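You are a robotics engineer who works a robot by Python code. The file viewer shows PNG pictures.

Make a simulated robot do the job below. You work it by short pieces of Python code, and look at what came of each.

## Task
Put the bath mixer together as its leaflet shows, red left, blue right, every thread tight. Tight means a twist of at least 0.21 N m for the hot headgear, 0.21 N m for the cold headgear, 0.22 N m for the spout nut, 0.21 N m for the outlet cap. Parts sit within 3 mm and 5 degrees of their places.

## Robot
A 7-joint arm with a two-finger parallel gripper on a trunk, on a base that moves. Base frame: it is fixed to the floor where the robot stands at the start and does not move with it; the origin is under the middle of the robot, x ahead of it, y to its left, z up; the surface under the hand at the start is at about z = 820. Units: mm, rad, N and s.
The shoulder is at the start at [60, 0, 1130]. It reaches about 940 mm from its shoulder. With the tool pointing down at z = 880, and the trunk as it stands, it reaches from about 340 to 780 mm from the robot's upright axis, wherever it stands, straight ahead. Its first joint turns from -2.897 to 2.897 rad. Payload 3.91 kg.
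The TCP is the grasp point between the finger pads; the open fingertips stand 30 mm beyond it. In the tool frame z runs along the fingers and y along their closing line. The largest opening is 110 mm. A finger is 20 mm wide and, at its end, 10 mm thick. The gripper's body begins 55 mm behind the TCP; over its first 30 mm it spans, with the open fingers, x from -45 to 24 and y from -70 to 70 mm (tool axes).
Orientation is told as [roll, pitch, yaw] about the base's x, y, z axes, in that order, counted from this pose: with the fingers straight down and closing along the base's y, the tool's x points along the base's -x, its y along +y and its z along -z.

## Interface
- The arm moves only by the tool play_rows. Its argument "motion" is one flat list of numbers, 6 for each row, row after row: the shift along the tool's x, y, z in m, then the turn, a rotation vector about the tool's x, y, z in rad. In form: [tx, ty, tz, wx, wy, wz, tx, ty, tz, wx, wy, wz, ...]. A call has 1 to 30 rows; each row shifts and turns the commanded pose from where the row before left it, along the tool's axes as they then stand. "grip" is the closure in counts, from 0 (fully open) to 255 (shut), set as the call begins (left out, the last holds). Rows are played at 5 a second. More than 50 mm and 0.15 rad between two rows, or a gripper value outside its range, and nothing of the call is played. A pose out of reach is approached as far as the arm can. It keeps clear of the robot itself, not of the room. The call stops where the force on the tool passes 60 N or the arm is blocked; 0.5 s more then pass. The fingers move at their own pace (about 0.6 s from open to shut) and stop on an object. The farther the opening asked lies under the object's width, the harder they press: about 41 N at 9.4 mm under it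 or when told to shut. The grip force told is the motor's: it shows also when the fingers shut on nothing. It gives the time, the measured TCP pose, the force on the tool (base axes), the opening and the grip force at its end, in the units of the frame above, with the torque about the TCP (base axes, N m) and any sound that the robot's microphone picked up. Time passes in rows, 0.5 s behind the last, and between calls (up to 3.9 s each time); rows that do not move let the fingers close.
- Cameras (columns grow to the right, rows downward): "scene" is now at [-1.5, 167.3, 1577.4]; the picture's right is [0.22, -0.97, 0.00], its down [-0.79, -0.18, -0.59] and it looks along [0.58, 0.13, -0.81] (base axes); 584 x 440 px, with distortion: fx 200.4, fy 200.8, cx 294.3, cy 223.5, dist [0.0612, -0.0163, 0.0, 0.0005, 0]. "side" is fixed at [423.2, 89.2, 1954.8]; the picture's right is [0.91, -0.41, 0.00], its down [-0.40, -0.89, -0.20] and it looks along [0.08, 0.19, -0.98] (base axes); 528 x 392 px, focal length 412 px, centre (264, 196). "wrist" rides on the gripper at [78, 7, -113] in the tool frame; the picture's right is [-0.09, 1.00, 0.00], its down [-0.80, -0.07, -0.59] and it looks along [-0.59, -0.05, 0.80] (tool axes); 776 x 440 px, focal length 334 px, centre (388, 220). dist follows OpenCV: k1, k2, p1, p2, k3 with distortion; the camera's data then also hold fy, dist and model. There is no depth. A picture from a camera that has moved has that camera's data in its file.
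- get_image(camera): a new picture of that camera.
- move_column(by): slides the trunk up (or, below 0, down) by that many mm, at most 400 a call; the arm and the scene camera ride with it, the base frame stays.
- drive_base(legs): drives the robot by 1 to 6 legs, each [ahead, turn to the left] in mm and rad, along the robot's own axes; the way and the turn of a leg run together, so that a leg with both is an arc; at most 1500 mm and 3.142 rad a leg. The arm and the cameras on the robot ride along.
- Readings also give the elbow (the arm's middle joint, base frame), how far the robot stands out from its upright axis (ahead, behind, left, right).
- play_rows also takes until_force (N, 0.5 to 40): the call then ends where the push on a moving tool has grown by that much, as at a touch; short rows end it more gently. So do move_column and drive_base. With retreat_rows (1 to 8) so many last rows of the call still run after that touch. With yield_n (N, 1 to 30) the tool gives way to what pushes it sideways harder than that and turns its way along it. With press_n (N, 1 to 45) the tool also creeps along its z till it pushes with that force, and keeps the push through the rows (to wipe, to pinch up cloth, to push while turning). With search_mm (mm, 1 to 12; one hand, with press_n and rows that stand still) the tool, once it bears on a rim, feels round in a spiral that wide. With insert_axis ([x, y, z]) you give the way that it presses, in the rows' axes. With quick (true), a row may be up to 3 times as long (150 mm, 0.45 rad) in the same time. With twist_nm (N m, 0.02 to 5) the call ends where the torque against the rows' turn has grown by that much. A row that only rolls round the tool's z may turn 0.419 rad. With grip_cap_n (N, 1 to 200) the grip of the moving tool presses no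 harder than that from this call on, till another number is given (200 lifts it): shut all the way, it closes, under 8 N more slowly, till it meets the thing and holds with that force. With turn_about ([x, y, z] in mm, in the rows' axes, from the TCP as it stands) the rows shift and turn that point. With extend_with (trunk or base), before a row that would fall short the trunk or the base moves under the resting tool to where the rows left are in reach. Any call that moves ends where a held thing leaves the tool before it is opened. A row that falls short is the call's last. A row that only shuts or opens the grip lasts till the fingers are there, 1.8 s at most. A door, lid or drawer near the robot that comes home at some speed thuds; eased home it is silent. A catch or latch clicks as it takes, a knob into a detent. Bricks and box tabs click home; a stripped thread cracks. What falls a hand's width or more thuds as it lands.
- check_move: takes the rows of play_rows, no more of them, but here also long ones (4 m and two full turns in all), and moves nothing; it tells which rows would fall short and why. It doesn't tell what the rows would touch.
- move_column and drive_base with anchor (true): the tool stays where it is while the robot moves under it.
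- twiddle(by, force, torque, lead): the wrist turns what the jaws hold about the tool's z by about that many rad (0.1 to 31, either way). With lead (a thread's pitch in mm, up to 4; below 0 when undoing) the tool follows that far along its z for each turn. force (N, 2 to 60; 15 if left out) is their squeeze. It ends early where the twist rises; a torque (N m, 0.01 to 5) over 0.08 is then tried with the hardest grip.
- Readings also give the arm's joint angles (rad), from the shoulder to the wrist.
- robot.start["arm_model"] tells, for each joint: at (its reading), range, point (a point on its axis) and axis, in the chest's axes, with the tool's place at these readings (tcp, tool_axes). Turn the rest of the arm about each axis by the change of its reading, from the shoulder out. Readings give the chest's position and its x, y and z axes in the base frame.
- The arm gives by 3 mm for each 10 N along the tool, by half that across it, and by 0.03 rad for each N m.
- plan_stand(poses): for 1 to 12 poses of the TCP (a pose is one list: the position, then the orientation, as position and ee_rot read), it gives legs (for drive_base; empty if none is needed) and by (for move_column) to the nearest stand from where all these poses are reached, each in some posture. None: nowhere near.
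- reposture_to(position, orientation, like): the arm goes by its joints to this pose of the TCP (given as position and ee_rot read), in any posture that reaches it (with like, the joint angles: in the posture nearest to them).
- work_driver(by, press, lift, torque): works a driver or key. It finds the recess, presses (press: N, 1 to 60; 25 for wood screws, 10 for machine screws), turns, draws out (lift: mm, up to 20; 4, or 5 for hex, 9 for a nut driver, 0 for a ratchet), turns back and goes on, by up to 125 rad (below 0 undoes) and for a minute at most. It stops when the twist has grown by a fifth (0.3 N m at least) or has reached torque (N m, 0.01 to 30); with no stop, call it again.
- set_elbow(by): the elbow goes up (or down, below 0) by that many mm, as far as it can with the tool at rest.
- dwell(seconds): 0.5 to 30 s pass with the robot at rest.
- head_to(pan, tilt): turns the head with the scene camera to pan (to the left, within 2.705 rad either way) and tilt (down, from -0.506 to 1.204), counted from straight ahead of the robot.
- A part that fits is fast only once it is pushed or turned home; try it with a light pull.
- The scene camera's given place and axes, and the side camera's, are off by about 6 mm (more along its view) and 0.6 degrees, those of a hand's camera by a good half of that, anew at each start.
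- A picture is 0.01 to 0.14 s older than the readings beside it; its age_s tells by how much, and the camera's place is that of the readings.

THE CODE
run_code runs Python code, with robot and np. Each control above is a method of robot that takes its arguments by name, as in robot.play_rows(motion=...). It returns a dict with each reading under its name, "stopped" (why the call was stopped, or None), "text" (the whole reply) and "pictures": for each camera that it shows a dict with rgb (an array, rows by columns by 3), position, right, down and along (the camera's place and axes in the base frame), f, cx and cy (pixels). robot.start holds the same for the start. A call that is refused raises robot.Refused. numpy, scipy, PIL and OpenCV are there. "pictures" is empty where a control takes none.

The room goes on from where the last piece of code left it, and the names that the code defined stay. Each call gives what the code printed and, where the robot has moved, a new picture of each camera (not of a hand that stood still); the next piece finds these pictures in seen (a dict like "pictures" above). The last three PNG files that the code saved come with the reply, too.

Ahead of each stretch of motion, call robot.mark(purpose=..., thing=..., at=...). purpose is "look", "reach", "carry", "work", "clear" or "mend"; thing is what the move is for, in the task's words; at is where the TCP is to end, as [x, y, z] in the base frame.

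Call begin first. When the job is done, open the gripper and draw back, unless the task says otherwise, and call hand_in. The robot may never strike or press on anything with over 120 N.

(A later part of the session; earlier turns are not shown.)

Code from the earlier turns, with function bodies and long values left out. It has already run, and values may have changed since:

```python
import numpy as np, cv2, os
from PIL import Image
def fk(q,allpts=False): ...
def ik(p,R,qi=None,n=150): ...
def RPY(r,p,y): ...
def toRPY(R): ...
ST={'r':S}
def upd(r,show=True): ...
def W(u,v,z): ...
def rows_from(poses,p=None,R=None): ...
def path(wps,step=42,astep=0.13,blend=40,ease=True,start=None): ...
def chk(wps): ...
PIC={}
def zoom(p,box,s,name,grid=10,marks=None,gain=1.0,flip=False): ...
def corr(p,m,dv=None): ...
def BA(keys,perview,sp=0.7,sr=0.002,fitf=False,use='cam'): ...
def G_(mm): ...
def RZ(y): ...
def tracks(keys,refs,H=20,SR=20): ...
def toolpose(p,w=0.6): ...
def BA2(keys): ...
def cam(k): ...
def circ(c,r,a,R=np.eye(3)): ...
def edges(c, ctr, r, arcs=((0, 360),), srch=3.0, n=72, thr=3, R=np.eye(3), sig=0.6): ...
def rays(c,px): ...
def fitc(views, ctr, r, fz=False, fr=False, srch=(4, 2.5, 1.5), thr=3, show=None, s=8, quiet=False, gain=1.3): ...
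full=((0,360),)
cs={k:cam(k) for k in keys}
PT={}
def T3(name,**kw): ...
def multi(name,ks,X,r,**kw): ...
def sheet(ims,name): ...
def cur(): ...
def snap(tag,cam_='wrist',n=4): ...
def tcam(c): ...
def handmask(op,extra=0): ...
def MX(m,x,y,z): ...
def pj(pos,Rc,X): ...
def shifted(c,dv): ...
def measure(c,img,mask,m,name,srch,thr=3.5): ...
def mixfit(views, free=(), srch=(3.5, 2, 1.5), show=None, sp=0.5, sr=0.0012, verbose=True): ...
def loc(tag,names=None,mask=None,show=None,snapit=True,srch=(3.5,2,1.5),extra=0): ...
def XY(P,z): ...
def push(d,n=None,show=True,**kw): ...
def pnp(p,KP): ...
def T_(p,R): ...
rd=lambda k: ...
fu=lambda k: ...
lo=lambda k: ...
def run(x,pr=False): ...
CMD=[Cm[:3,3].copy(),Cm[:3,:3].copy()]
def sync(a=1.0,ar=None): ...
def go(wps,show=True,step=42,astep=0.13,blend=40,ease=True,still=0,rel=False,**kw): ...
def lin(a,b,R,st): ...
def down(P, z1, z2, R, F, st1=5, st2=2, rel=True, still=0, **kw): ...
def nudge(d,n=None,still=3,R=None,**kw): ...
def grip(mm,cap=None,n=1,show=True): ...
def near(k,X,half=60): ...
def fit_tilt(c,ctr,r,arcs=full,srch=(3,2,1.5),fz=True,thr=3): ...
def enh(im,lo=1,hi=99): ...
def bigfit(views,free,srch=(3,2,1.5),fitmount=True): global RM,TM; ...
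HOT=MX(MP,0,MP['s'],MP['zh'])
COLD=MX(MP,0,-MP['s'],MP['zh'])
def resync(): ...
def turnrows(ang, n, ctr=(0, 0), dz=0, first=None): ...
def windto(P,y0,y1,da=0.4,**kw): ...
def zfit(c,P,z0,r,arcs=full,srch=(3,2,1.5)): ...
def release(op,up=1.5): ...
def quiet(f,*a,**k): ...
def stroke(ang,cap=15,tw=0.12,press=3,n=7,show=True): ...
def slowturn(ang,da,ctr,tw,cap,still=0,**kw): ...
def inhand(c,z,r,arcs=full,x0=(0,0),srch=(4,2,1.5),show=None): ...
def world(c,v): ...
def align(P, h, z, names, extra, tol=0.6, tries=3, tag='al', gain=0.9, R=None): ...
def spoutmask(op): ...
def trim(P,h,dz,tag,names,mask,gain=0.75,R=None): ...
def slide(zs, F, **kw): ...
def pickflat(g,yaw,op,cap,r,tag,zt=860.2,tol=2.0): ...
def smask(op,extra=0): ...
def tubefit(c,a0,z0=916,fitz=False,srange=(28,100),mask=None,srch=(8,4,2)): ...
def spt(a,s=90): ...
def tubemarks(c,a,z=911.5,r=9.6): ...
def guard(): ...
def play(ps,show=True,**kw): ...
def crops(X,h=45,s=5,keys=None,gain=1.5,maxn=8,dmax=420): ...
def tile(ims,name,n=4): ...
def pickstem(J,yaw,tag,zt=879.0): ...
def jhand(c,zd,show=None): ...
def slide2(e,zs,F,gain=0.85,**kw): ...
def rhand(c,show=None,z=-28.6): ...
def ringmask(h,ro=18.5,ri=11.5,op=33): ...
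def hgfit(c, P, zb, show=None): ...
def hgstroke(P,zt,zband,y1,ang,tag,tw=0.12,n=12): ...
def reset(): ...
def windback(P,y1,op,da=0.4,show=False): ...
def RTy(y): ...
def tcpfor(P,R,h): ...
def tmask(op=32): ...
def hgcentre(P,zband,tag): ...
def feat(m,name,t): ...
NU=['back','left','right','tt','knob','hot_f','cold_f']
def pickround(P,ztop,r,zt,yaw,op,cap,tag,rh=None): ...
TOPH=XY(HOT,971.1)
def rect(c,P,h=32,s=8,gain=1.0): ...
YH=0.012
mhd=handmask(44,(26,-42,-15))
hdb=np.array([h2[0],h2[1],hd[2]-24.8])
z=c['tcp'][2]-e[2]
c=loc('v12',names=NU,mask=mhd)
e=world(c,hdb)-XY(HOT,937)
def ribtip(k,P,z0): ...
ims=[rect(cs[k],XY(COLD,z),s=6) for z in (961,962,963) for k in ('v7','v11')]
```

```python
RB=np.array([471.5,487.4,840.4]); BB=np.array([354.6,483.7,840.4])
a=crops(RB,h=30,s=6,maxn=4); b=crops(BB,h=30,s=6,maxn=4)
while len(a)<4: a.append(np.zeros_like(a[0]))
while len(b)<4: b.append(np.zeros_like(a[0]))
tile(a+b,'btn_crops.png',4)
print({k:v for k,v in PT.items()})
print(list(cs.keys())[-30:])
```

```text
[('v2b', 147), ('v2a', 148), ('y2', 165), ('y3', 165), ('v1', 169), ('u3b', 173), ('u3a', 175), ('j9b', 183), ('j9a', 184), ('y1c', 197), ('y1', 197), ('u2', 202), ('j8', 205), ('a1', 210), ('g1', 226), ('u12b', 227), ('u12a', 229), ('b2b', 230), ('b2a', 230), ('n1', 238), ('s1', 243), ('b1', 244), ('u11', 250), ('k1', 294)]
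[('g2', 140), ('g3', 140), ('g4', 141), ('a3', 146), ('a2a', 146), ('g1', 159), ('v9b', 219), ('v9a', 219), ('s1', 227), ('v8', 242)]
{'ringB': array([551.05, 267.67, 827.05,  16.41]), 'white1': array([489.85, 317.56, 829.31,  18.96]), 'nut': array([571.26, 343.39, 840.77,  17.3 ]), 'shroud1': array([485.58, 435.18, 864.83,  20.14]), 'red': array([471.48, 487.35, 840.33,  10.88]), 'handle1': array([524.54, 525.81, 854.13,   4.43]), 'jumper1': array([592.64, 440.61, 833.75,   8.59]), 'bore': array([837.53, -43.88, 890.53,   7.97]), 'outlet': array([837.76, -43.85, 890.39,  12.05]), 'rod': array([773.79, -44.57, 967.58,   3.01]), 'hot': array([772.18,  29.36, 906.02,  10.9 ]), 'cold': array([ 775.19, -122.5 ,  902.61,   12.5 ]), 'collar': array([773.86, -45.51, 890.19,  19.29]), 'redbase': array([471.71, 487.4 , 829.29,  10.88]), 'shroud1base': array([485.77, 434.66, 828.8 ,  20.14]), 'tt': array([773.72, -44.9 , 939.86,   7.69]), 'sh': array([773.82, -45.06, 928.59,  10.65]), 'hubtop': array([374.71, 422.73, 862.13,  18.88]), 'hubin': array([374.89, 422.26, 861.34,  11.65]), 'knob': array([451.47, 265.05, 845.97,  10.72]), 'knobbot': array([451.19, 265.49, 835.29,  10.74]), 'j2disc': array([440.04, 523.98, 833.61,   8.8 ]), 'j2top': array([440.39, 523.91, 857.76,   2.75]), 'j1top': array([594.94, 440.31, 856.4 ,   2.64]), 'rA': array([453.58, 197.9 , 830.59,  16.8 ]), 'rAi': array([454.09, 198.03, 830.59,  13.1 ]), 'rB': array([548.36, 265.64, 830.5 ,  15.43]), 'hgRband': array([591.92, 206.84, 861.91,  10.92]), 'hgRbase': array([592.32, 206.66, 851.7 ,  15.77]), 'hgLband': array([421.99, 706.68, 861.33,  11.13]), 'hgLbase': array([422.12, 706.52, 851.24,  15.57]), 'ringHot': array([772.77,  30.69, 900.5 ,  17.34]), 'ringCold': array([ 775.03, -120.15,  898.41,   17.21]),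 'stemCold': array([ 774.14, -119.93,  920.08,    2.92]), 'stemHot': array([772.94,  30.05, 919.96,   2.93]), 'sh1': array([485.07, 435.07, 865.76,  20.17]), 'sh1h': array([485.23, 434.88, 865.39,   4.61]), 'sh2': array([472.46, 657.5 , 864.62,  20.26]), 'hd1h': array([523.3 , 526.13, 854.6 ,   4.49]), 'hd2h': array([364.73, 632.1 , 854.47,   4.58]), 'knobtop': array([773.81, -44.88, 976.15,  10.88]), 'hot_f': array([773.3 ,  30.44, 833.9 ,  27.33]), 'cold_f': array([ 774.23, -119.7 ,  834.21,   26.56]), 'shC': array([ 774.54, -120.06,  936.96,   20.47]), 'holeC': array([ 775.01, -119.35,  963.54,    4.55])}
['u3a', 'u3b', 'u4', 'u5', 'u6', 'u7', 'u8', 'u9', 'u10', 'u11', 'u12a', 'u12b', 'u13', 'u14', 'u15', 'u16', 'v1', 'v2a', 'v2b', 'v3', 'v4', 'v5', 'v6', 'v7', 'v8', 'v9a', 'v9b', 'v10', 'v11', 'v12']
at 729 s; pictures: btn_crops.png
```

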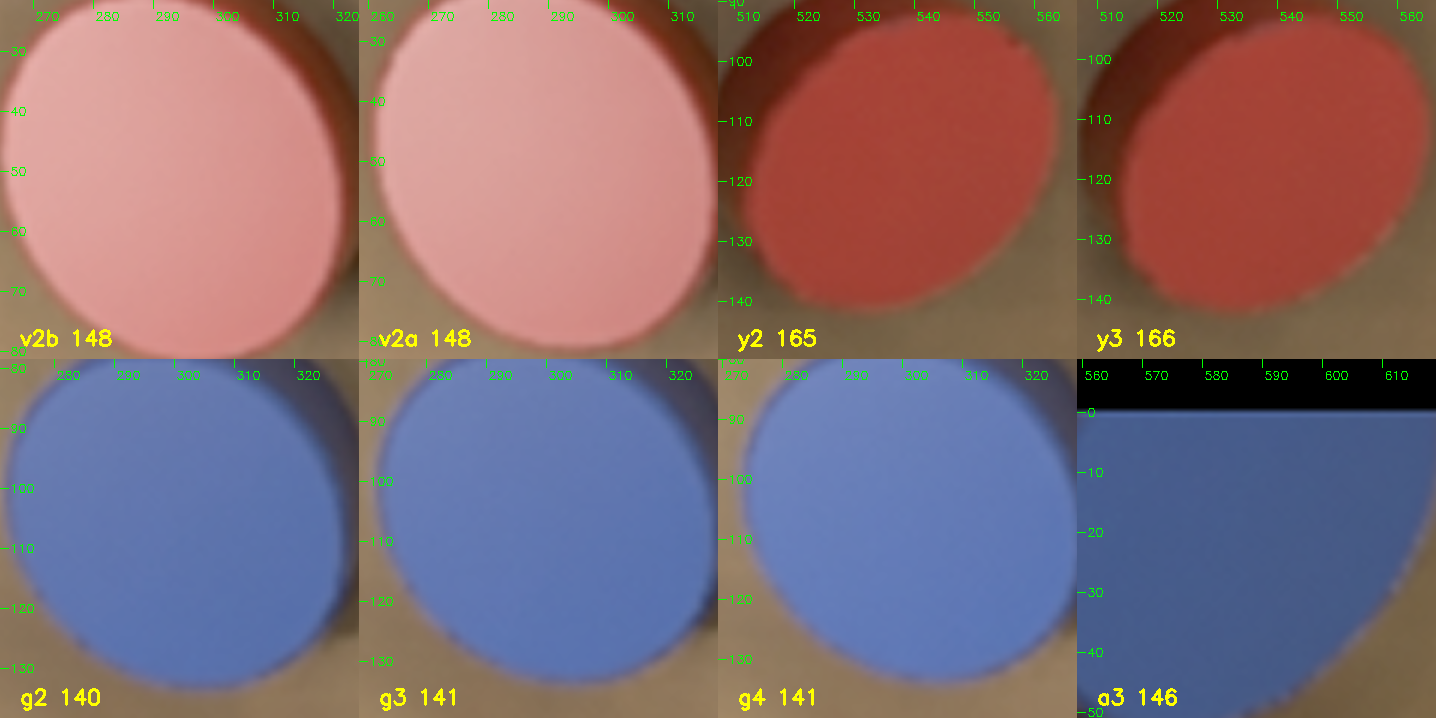

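```python
for k in ['u2','u3a','v1','v2a','v2b','v3','v4','v5','v6','v7','v8','v9a','v10','v11','v12','g1','g2']:
    c=cs[k]; print(k,c['tcp'],toRPY(c['R']),PIC[k]['q'],PIC[k]['open'])
im1=multi('redtop',{'v2a':full,'y2':full,'v1':full,'u3a':full,'j9a':full},RB,10.9)
im2=multi('bluetop',{'g2':full,'g1':full,'v9a':full,'v8':full},BB,10.9)
sheet([im1,im2],'btn_fit.png')
```

```text
u2 [482.22 431.21 909.53] [-0.   -0.    0.23] [-0.583, 0.508, 0.115, 1.887, -0.082, 0.75, 0.738] 56.4
u3a [482.44 434.56 879.65] [ 0.   -0.    0.23] [-0.592, 0.567, 0.106, 1.89, -0.093, 0.688, 0.747] 52.4
v1 [524.13 525.61 894.9 ] [ 0.   -0.01  0.11] [-0.688, 0.74, 0.047, 1.494, -0.045, 0.904, 0.869] 63.6
v2a [523.25 526.94 870.99] [-0.    0.    0.11] [-0.689, 0.78, 0.047, 1.497, -0.044, 0.871, 0.871] 59.5
v2b [523.86 524.67 871.34] [-0.01  0.    0.11] [-0.688, 0.778, 0.047, 1.503, -0.044, 0.867, 0.869] 43.7
v3 [ 772.48 -120.36 1025.19] [-0.    0.    0.01] [0.401, 0.691, -0.192, 1.196, 0.126, 1.265, -0.374] 43.7
v4 [ 773.85 -119.69 1018.37] [-0.    0.    0.01] [0.401, 0.7, -0.192, 1.201, 0.126, 1.251, -0.372] 43.7
v5 [ 774.85 -119.17  979.43] [-0.    0.    0.01] [0.401, 0.733, -0.185, 1.255, 0.131, 1.164, -0.375] 43.7
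v6 [ 774.65 -119.48  979.44] [-0.01 -0.01  0.01] [0.401, 0.728, -0.185, 1.264, 0.129, 1.154, -0.375] 43.5
v7 [ 773.61 -120.08 1019.8 ] [ 0.   -0.    0.01] [0.408, 0.698, -0.185, 1.199, 0.127, 1.253, -0.374] 59.9
v8 [363.96 631.57 902.89] [ 0.    0.   -0.03] [-0.96, 0.789, 0.127, 1.379, -0.103, 0.979, 1.361] 62.1
v9a [364.89 632.28 869.29] [ 0.    0.   -0.03] [-0.963, 0.838, 0.12, 1.391, -0.106, 0.918, 1.363] 57.9
v10 [ 771.97   29.97 1024.81] [0.   0.   0.01] [0.206, 0.614, -0.093, 1.325, 0.058, 1.206, -0.089] 43.8
v11 [ 772.88   30.36 1014.66] [0.   0.   0.01] [0.206, 0.625, -0.093, 1.335, 0.058, 1.183, -0.089] 43.8
v12 [772.62  30.25 978.48] [0.   0.   0.01] [0.208, 0.658, -0.089, 1.386, 0.061, 1.101, -0.093] 43.8
g1 [356.87 536.4  880.67] [0.   0.   0.85] [-0.623, 0.675, 0.513, 1.782, -0.436, 0.805, 0.726] 36.1
g2 [356.66 532.39 859.77] [-0.   -0.    0.85] [-0.641, 0.7, 0.485, 1.806, -0.463, 0.749, 0.749] 31.9
redtop: circle [470.98 487.57 839.57] dia 21.52 med res px 0.34 [61, 71, 72, 59, 42]
bluetop: circle [354.28 483.04 839.83] dia 21.66 med res px 0.48 [72, 36, 66, 69]
at 729 s; pictures: t.png, btn_fit.png
```

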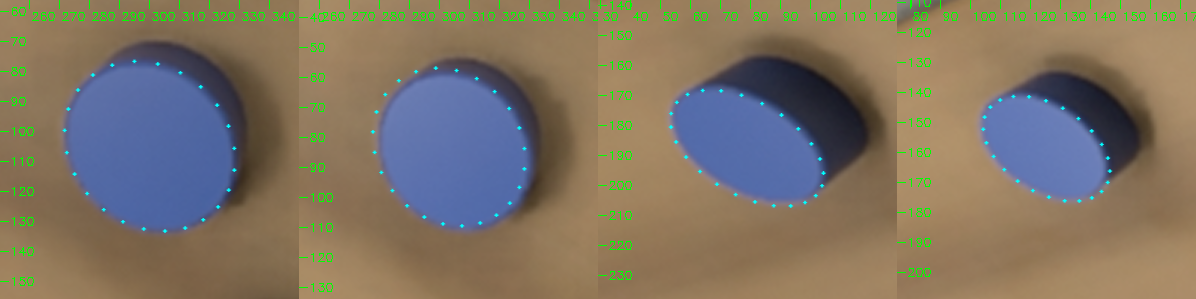

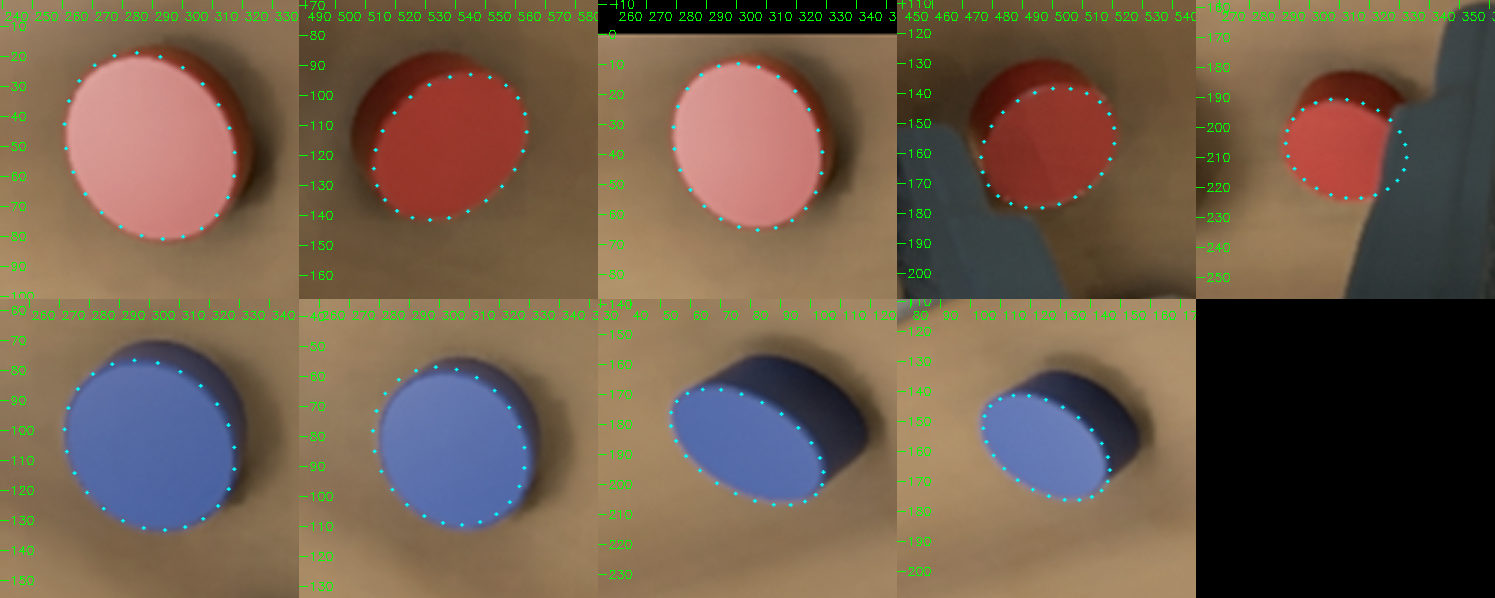

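```python
RB=np.array([471.2,487.5,840.3]); BB=np.array([354.4,483.3,840.3])
CMD[0]=cur()[0]; sync(0,0.7)
robot.mark(purpose='clear',thing='hot handle',at=[float(HOT[0]),float(HOT[1]),1020.0])
nudge([0,0,0],n=1,still=0,grip=G_(58))
go([(XY(HOT,1020),RZ(YH))],step=20)
c=snap('w1'); Image.fromarray(c['rgb']).resize((1552,880),Image.LANCZOS).save('w1.png')
c=loc('w1',names=NU,snapit=False,mask=handmask(PIC['w1']['open']))
x=fitc([(c,full)],XY(HOT,963.3),4.55,fz=True,srch=(2,1.5),show='c2.png')
zfit(c,np.array(HOT),963.3,4.55)
```

```text
t 729.2 stop: None pos [772.7, 30.4, 978.0] rot [0.0, 0.0, 0.014] F [0.2, 1.1, 0.4] T [0.0, -0.02, -0.04] open 57.8 ff 0.0
   > mean force: [-0.13, 0.02, 0.47]
   > joints allow a turn about the tool's z of: [3.665, -3.491]
t 730.3 stop: None pos [773.0, 29.2, 1019.5] rot [0.0, -0.001, 0.014] F [-0.2, 0.0, 0.1] T [0.02, -0.01, 0.01] open 57.8 ff 0.1
   > joints allow a turn about the tool's z of: [3.665, -3.491]
   meas-aim [ 0.11 -1.01 -0.5 ] [ 0.01 -1.    2.  ] q [0.209, 0.621, -0.093, 1.33, 0.058, 1.192, -0.091]
n 344 med px 0.15
   w1 [-0.33  0.07 -0.05  1.02  2.72 -1.29]
   tcp [ 772.71   28.97 1018.7 ] rpy mrad [ 0.75  1.84 12.84]
circle [773.89  30.02 963.3 ] dia 9.98 med res px 0.13 [55]
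   top if centred [772.89  30.07 965.47] dia 9.86
at 730 s; pictures: scene, wrist, side, w1.png, c2.png
```

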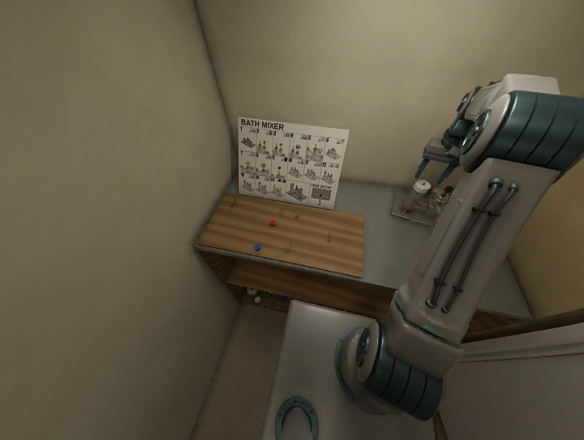

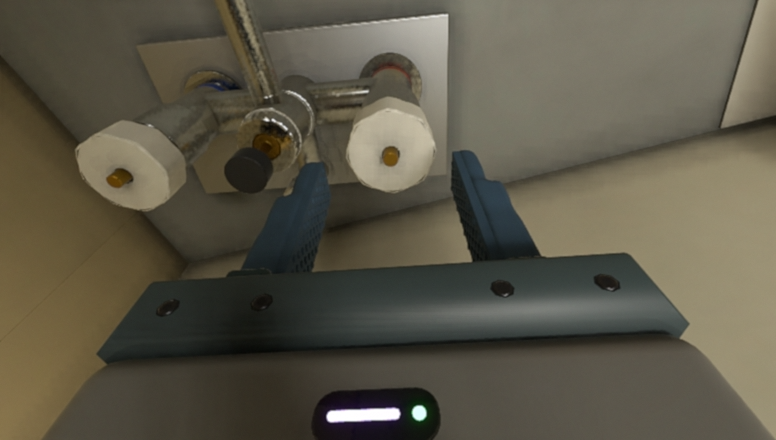

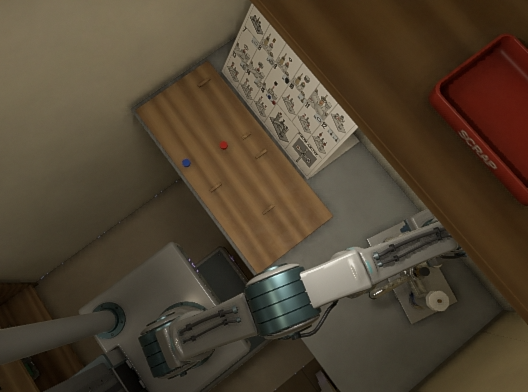

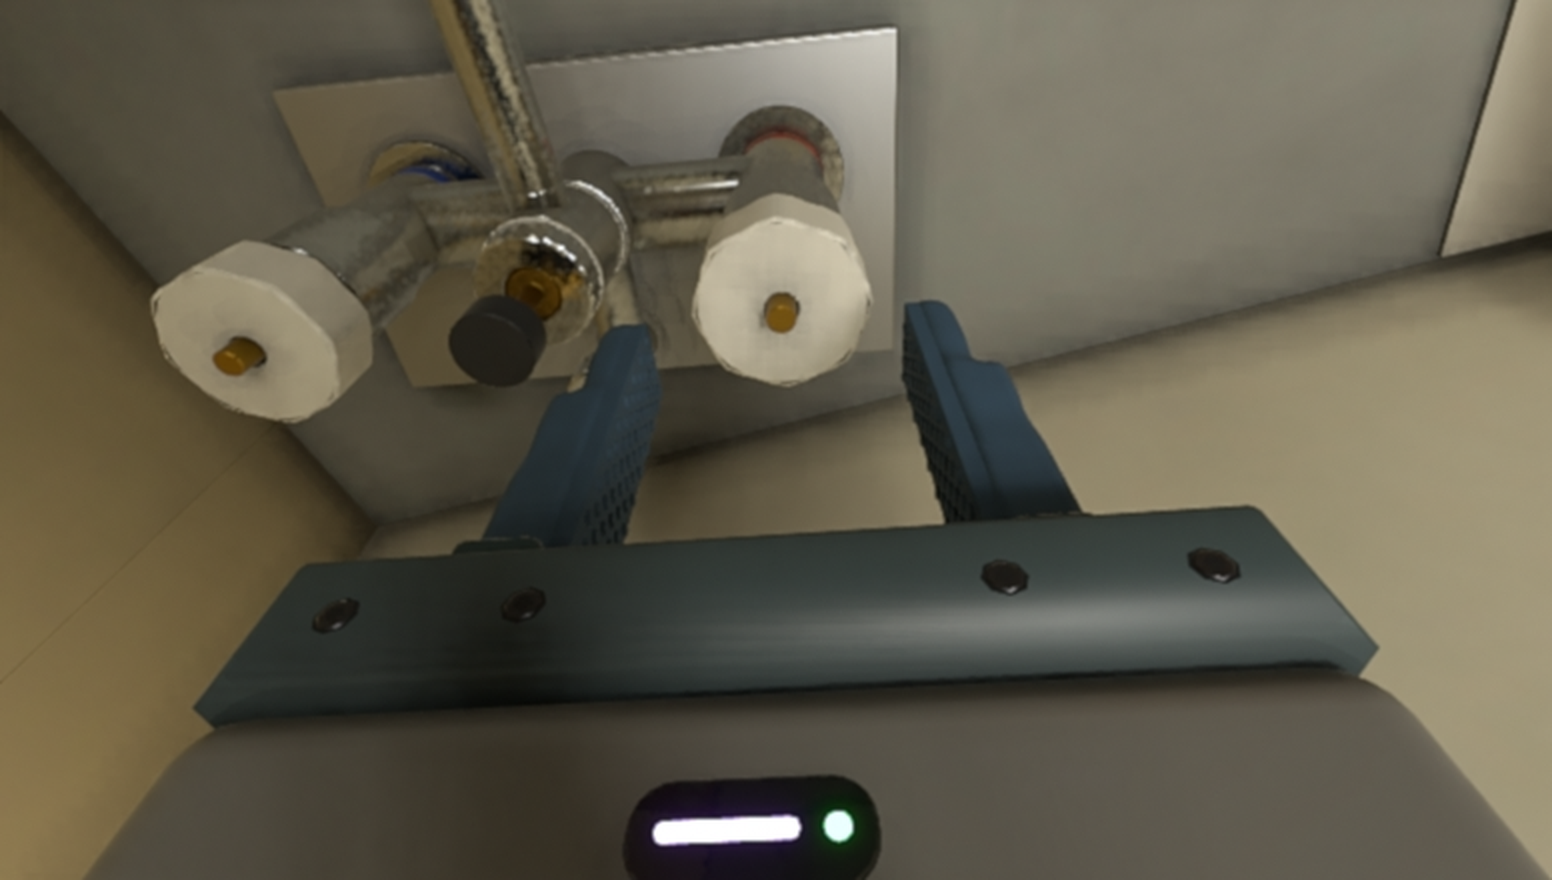

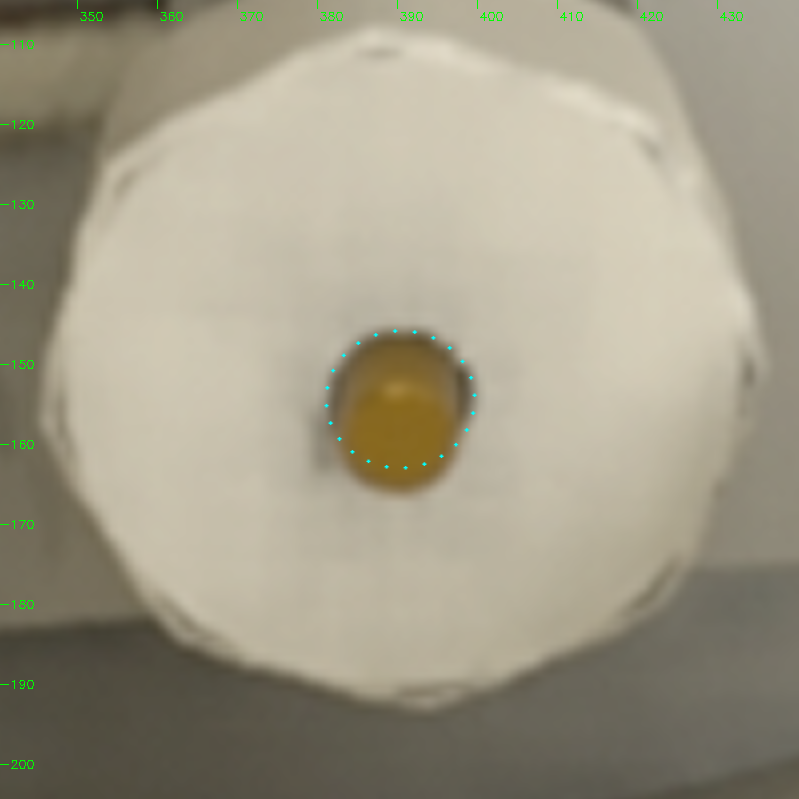

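```python
a=rect(cs['w1'],XY(HOT,963.3),h=30,s=10); b=rect(cs['v7'],XY(COLD,963.3),h=30,s=10)
for im in (a,b):
    cv2.circle(im,(300,300),45,(0,255,255),1); cv2.circle(im,(300,300),230,(0,255,255),1)
Image.fromarray(np.hstack([a,b])).save('cmp_handles.png')
print(cs['w1']['tcp'],cs['v7']['tcp'])
```

```text
[ 772.71   28.97 1018.7 ] [ 773.61 -120.08 1019.8 ]
at 730 s; pictures: cmp_handles.png
```

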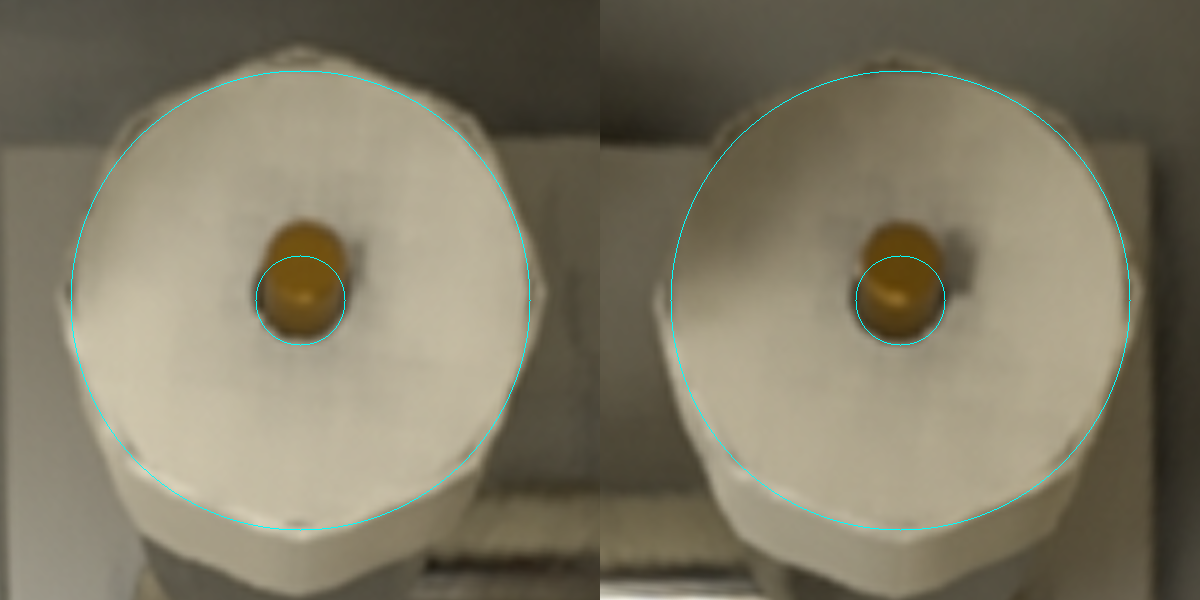

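```python
sync(0,0.7)
robot.mark(purpose='reach',thing='red button',at=[471.2,487.5,862.0])
wps=[(np.array([715.,115.,1022.]),RZ(YH)),(XY(RB+np.array([18,-28,0]),930),RZ(YH)),(XY(RB,888),RZ(YH))]
print(chk(wps))
r=go(wps,grip=G_(36))
c=snap('w2'); x=fitc([(c,full)],RB,10.85,fz=True,srch=(6,3,1.5),show='c1.png'); print(c['tcp'],toRPY(c['R'])*1e3)
```

```text
every row is in reach
t 733.8 stop: None pos [472.4, 486.7, 887.0] rot [-0.003, -0.001, 0.012] F [0.6, 0.3, -0.6] T [-0.01, -0.02, -0.05] open 35.7 ff 0.1
   > joints allow a turn about the tool's z of: [2.793, -4.712]
   meas-aim [ 1.2 -0.8 -1. ] [-2.99 -1.04 -0.  ] q [-0.717, 0.625, 0.051, 1.751, -0.047, 0.77, 1.007]
circle [471.39 486.55 840.3 ] dia 21.84 med res px 0.25 [72]
[472.95 486.14 886.17] [-3.4  -1.24 13.22]
at 734 s; pictures: scene, wrist, side, c1.png
```

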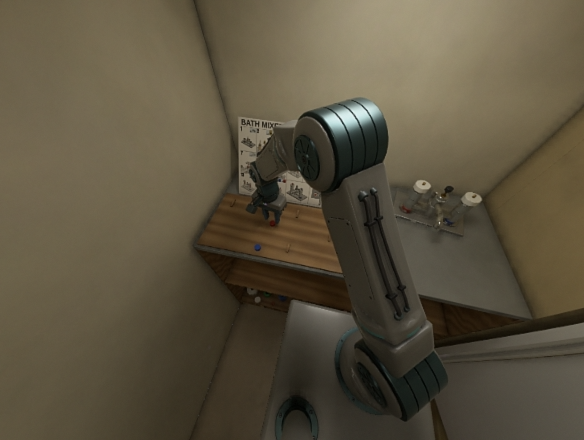

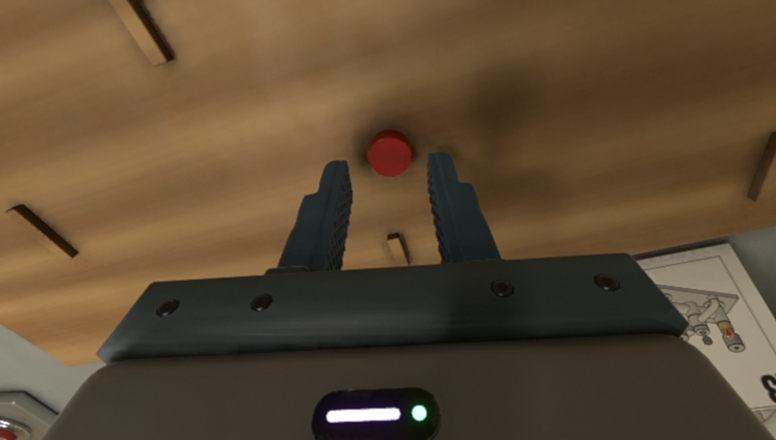

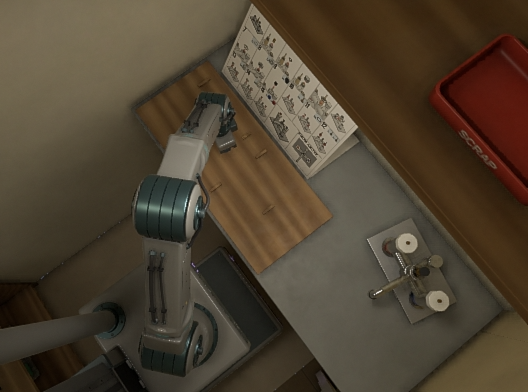

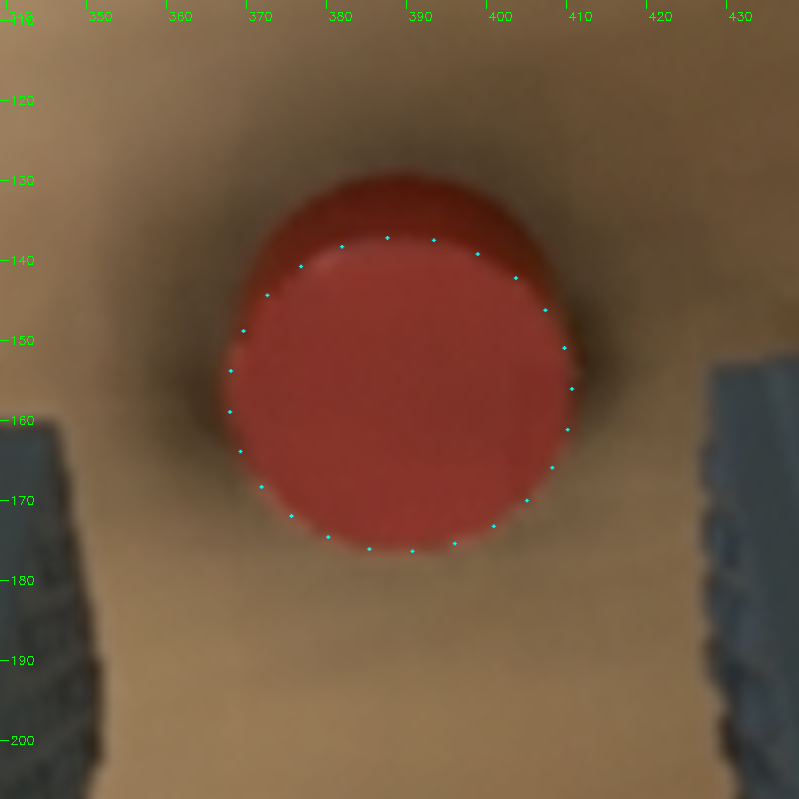

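```python
RB=np.array([471.4,486.7,840.3])
hR=pickround(RB,840.3,10.9,862.2,YH,36,20,'w3')
print(ST['r']['text'])
```

```text
t 735.2 stop: None pos [471.9, 489.0, 861.1] rot [-0.001, -0.001, 0.012] F [0.2, -0.2, 0.4] T [-0.02, -0.02, 0.0] open 35.7 ff 0.1
   > joints allow a turn about the tool's z of: [2.793, -4.887]
   meas-aim [ 0.5  2.3 -1.1] [-0.99 -1.01 -0.  ] q [-0.724, 0.668, 0.047, 1.758, -0.049, 0.717, 1.012]
circle [471.07 487.03 840.3 ] dia 21.55 med res px 0.23 [72]
in tool [ -0.87  -1.28 -20.47] [471.89 488.35 860.77]
t 737.1 stop: None pos [470.0, 487.0, 863.0] rot [-0.001, -0.001, 0.012] F [0.8, 0.4, -0.4] T [0.03, 0.01, 0.02] open 20.9 ff 18.4
   > mean force: [0.0, 0.03, -0.11]
   > joints allow a turn about the tool's z of: [2.793, -4.887]
circle [  0.12  -0.09 -22.1 ] dia 21.75 med res px 0.21 [69]
[  0.12  -0.09 -22.1 ] [470.18 487.93 862.4 ] [-1.36 -1.24 12.5 ]
time: 737.1
position: [470.0, 487.0, 863.0]
ee_rot: [-0.001, -0.001, 0.012]
ft_force: [0.8, 0.4, -0.4]
mean force: [0.0, 0.03, -0.11]
torque: [0.03, 0.01, 0.02]
opening: 20.9
finger_force: 18.4
joint angles: [-0.724, 0.665, 0.047, 1.759, -0.049, 0.717, 1.012]
elbow: [332.8, 267.1, 1307.9]
joints allow a turn about the tool's z of: [2.793, -4.887]
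trunk travel left (down, up): [-476.0, 134.0]
robot x, y, heading: [122.1, 37.0, 0.23]
stands out: [499.0, 259.0, 420.0, 258.0]
chest position: [123.7, 38.9, 1030.6]
chest axes: [[0.9742, 0.2256, 0.0], [-0.2256, 0.9742, -0.0002], [0.0, 0.0002, 1.0]]
head pan, tilt: [0.225, 0.937]
at 737 s; pictures: scene, wrist, side, c1.png
```

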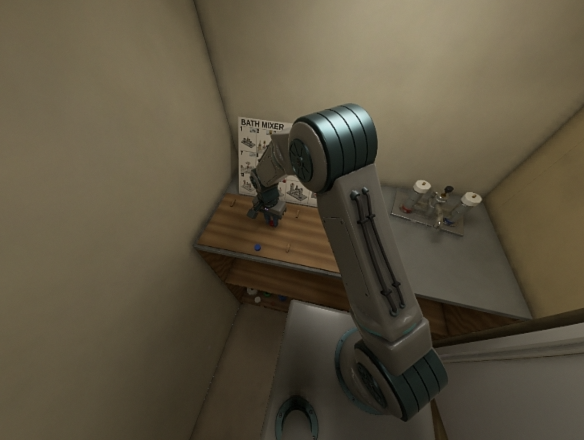

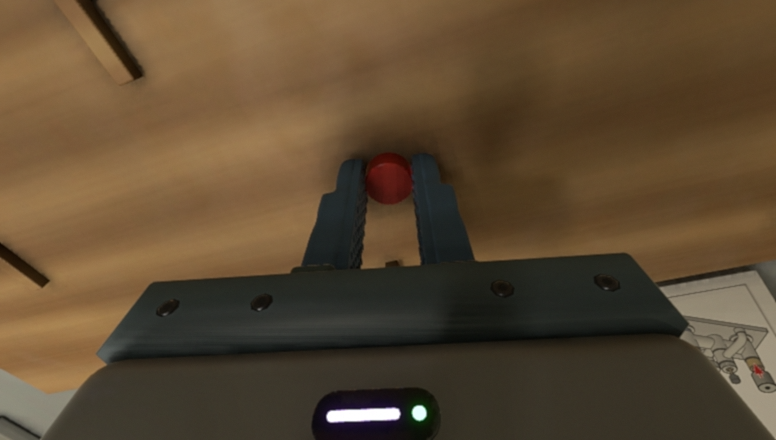

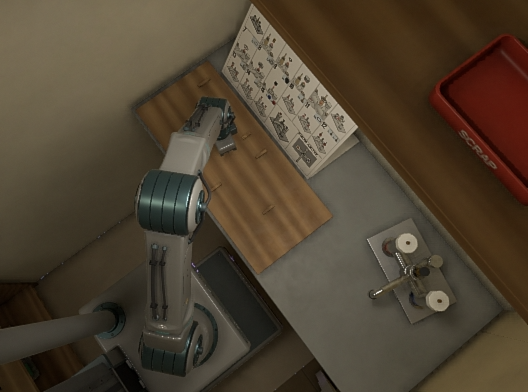

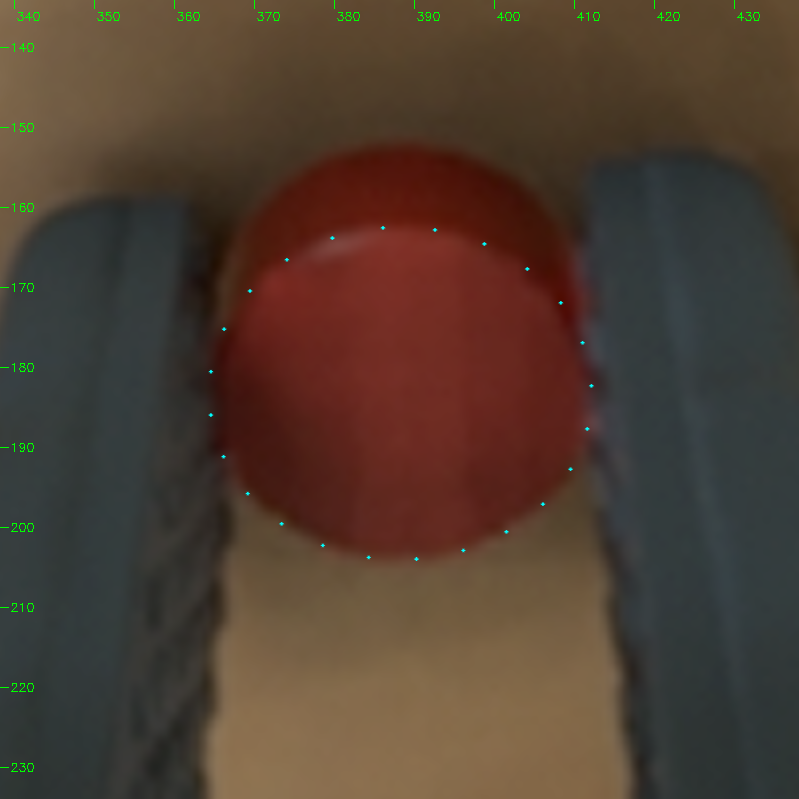

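```python
hRb=np.array([hR[0],hR[1],hR[2]-11.0])
sync(0,0.7)
robot.mark(purpose='carry',thing='red button',at=[float(HOT[0]),float(HOT[1]),997.0])
wps=[(np.array([474.,482.,915.]),RZ(YH)),(np.array([700.,140.,1035.]),RZ(YH)),(XY(HOT,1032),RZ(YH)),(XY(HOT,1018),RZ(YH))]
r=go(wps,blend=25)
c=loc('w4',names=NU,mask=handmask(20.9,(12,-21,-34)))
h2=inhand(c,hR[2],10.9,show='c2.png'); print(h2, world(c,hRb)-TOPH)
Image.fromarray(c['rgb']).resize((1552,880),Image.LANCZOS).save('w4.png')
```

```text
t 740.7 stop: None pos [768.6, 29.7, 1016.5] rot [-0.001, -0.001, 0.012] F [-0.4, 0.2, -0.4] T [-0.03, 0.01, -0.01] open 20.9 ff 18.4
   > joints allow a turn about the tool's z of: [3.665, -3.491]
   meas-aim [-4.29 -0.51 -1.5 ] [-0.99 -1.01 -0.  ] q [0.202, 0.613, -0.099, 1.351, 0.061, 1.178, -0.093]
n 325 med px 0.14
   w4 [ 1.22 -0.45  0.02  0.44  0.71 -1.  ]
   tcp [ 769.56   29.6  1016.88] rpy mrad [-0.83  0.73 11.95]
circle [  0.06   0.   -22.1 ] dia 21.72 med res px 0.1 [61]
[  0.06   0.   -22.1 ] [-3.23 -0.73 12.68]
at 741 s; pictures: scene, wrist, side, c2.png, w4.png
```

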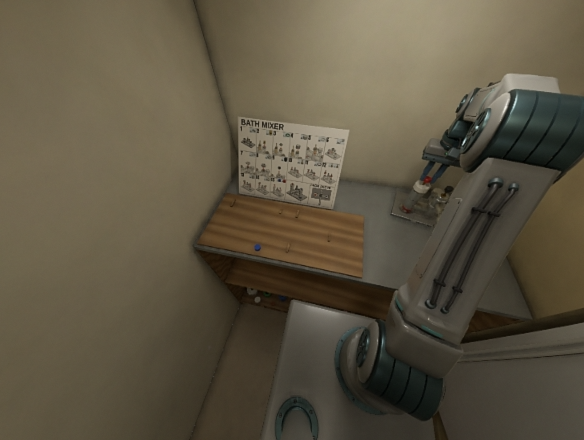

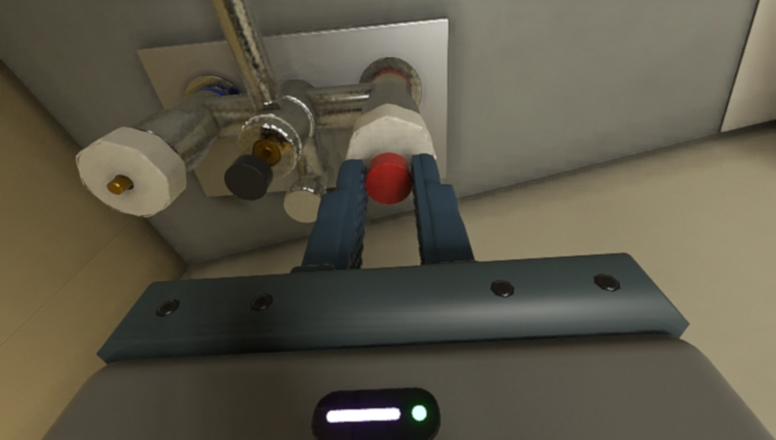

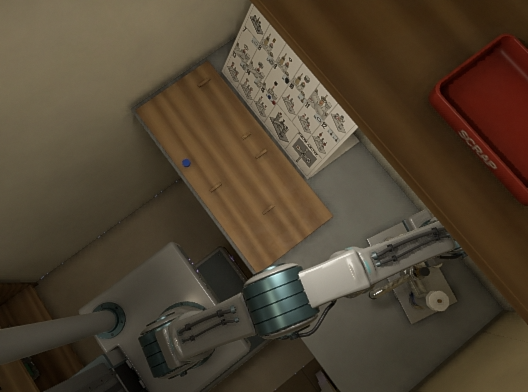

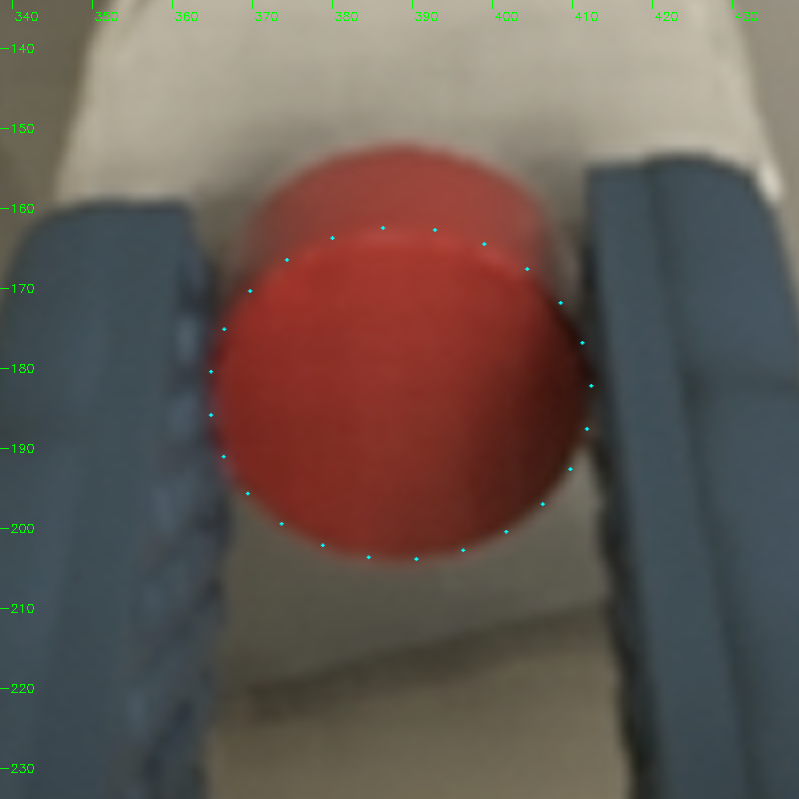

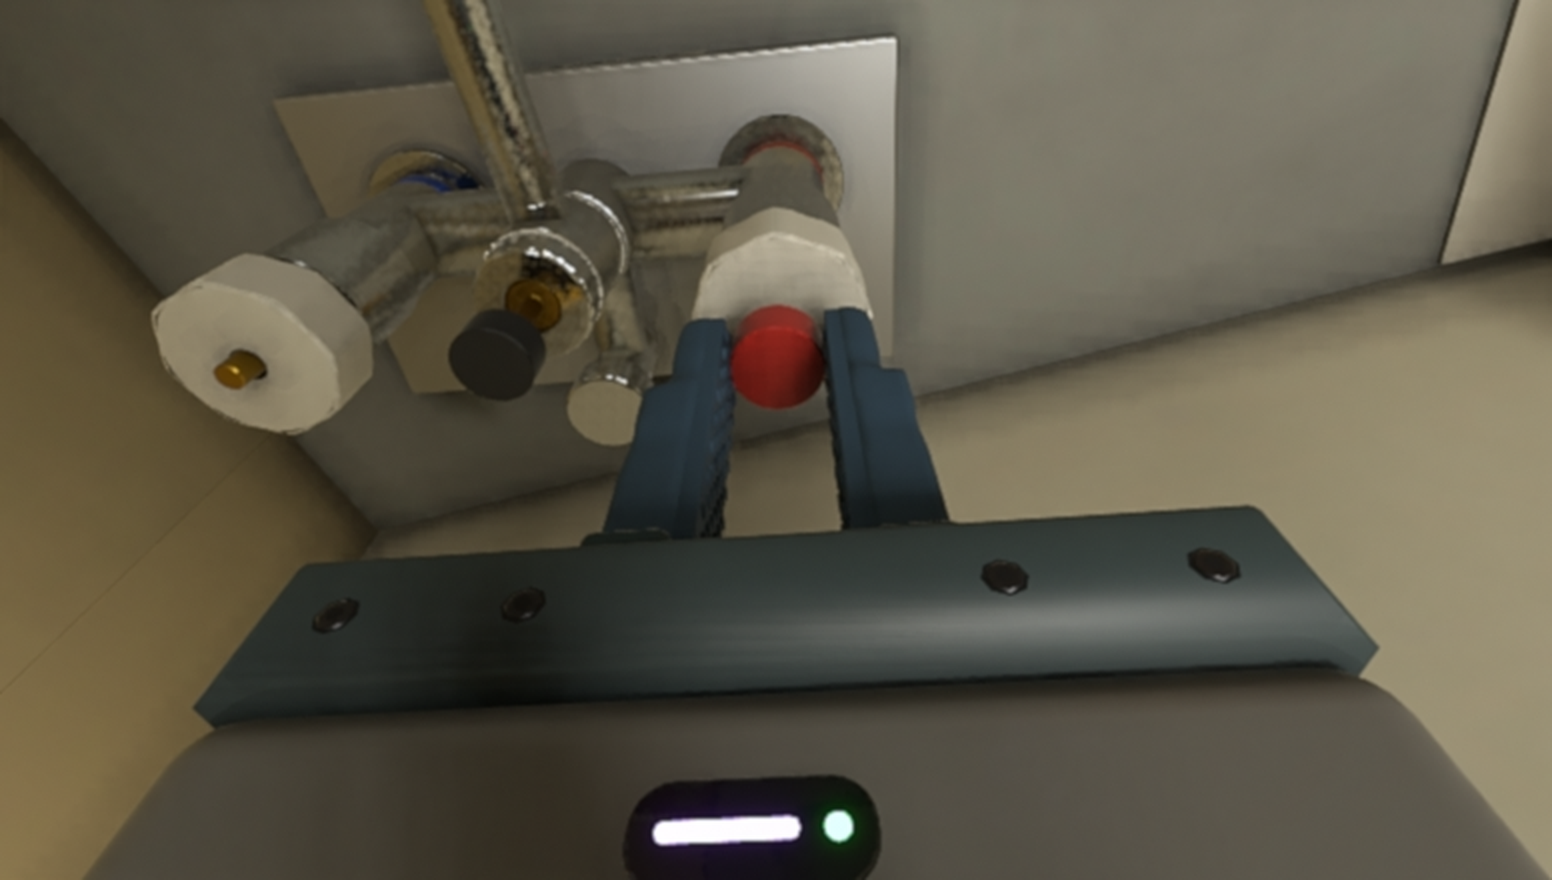

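```python
hRb=np.array([0.08,-0.03,-33.1]); MK=handmask(20.9,(12,-21,-34))
c,e=trim(TOPH,hRb,-9.5,'w5',NU,MK,gain=0.75)
```

```text
off [-0.13 -0.08  2.89] tcp [ 772.71   30.2  1007.09] F [-0.1, -0.1, 0.2] rpy [-1.33  0.61 12.23]
at 742 s; pictures: scene, wrist, side
```

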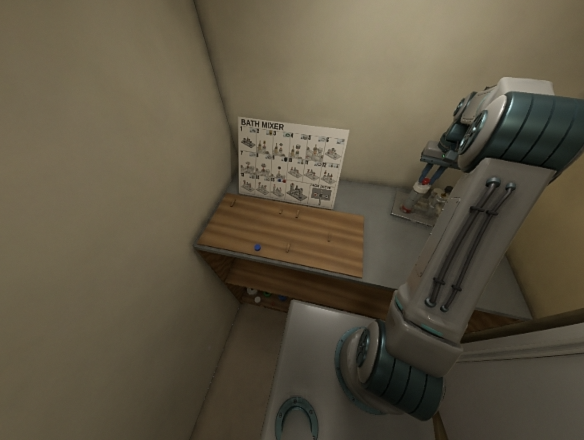

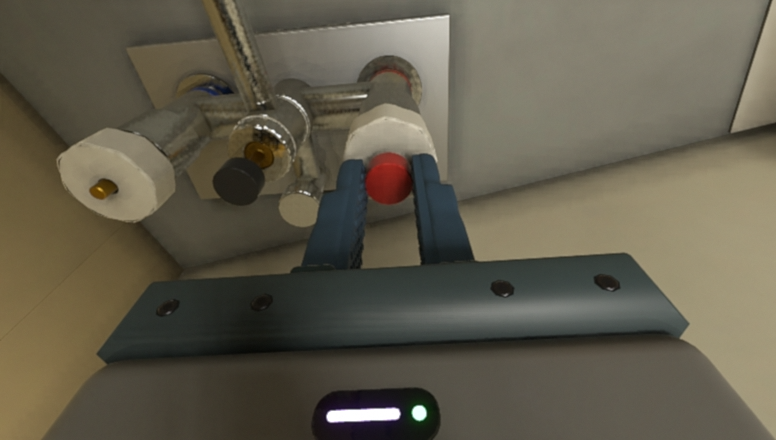

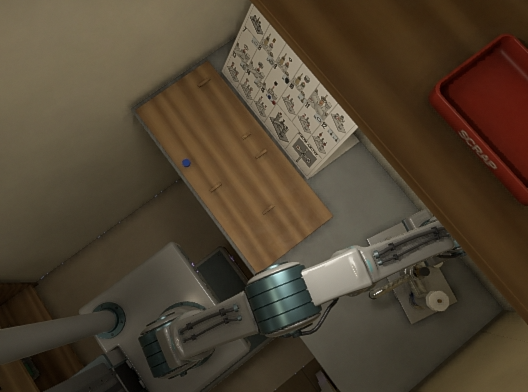

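```python
r=slide2(e,[(994.5,1.2)],4)
c=loc('w6',names=NU,mask=MK); h2=inhand(c,hR[2],10.9,show='c1.png'); print(h2, world(c,hRb)-TOPH)
```

```text
t 744.8 stop: stopped in row 12: the force on the tool changed by as much as was asked; the commanded pose now lies on the row's line, as far along as the tool got pos [771.8, 31.1, 997.0] rot [-0.001, -0.001, 0.012] F [0.4, -0.5, 0.8] T [0.01, 0.01, -0.02] open 20.9 ff 18.9
   > joints allow a turn about the tool's z of: [3.665, -3.491]
   > stopped in row 12: the force on the tool changed by as much as was asked; the commanded pose now lies on the row's line, as far along as the tool got
n 314 med px 0.16
   w6 [ 0.48  0.2  -0.09  0.21  0.87 -1.18]
   tcp [772.93  30.51 997.13] rpy mrad [-1.59 -0.13 12.41]
circle [ -0.01   0.02 -22.1 ] dia 21.78 med res px 0.21 [65]
[ -0.01   0.02 -22.1 ] [ 0.12  0.22 -7.07]
at 745 s; pictures: scene, wrist, side, c1.png
```

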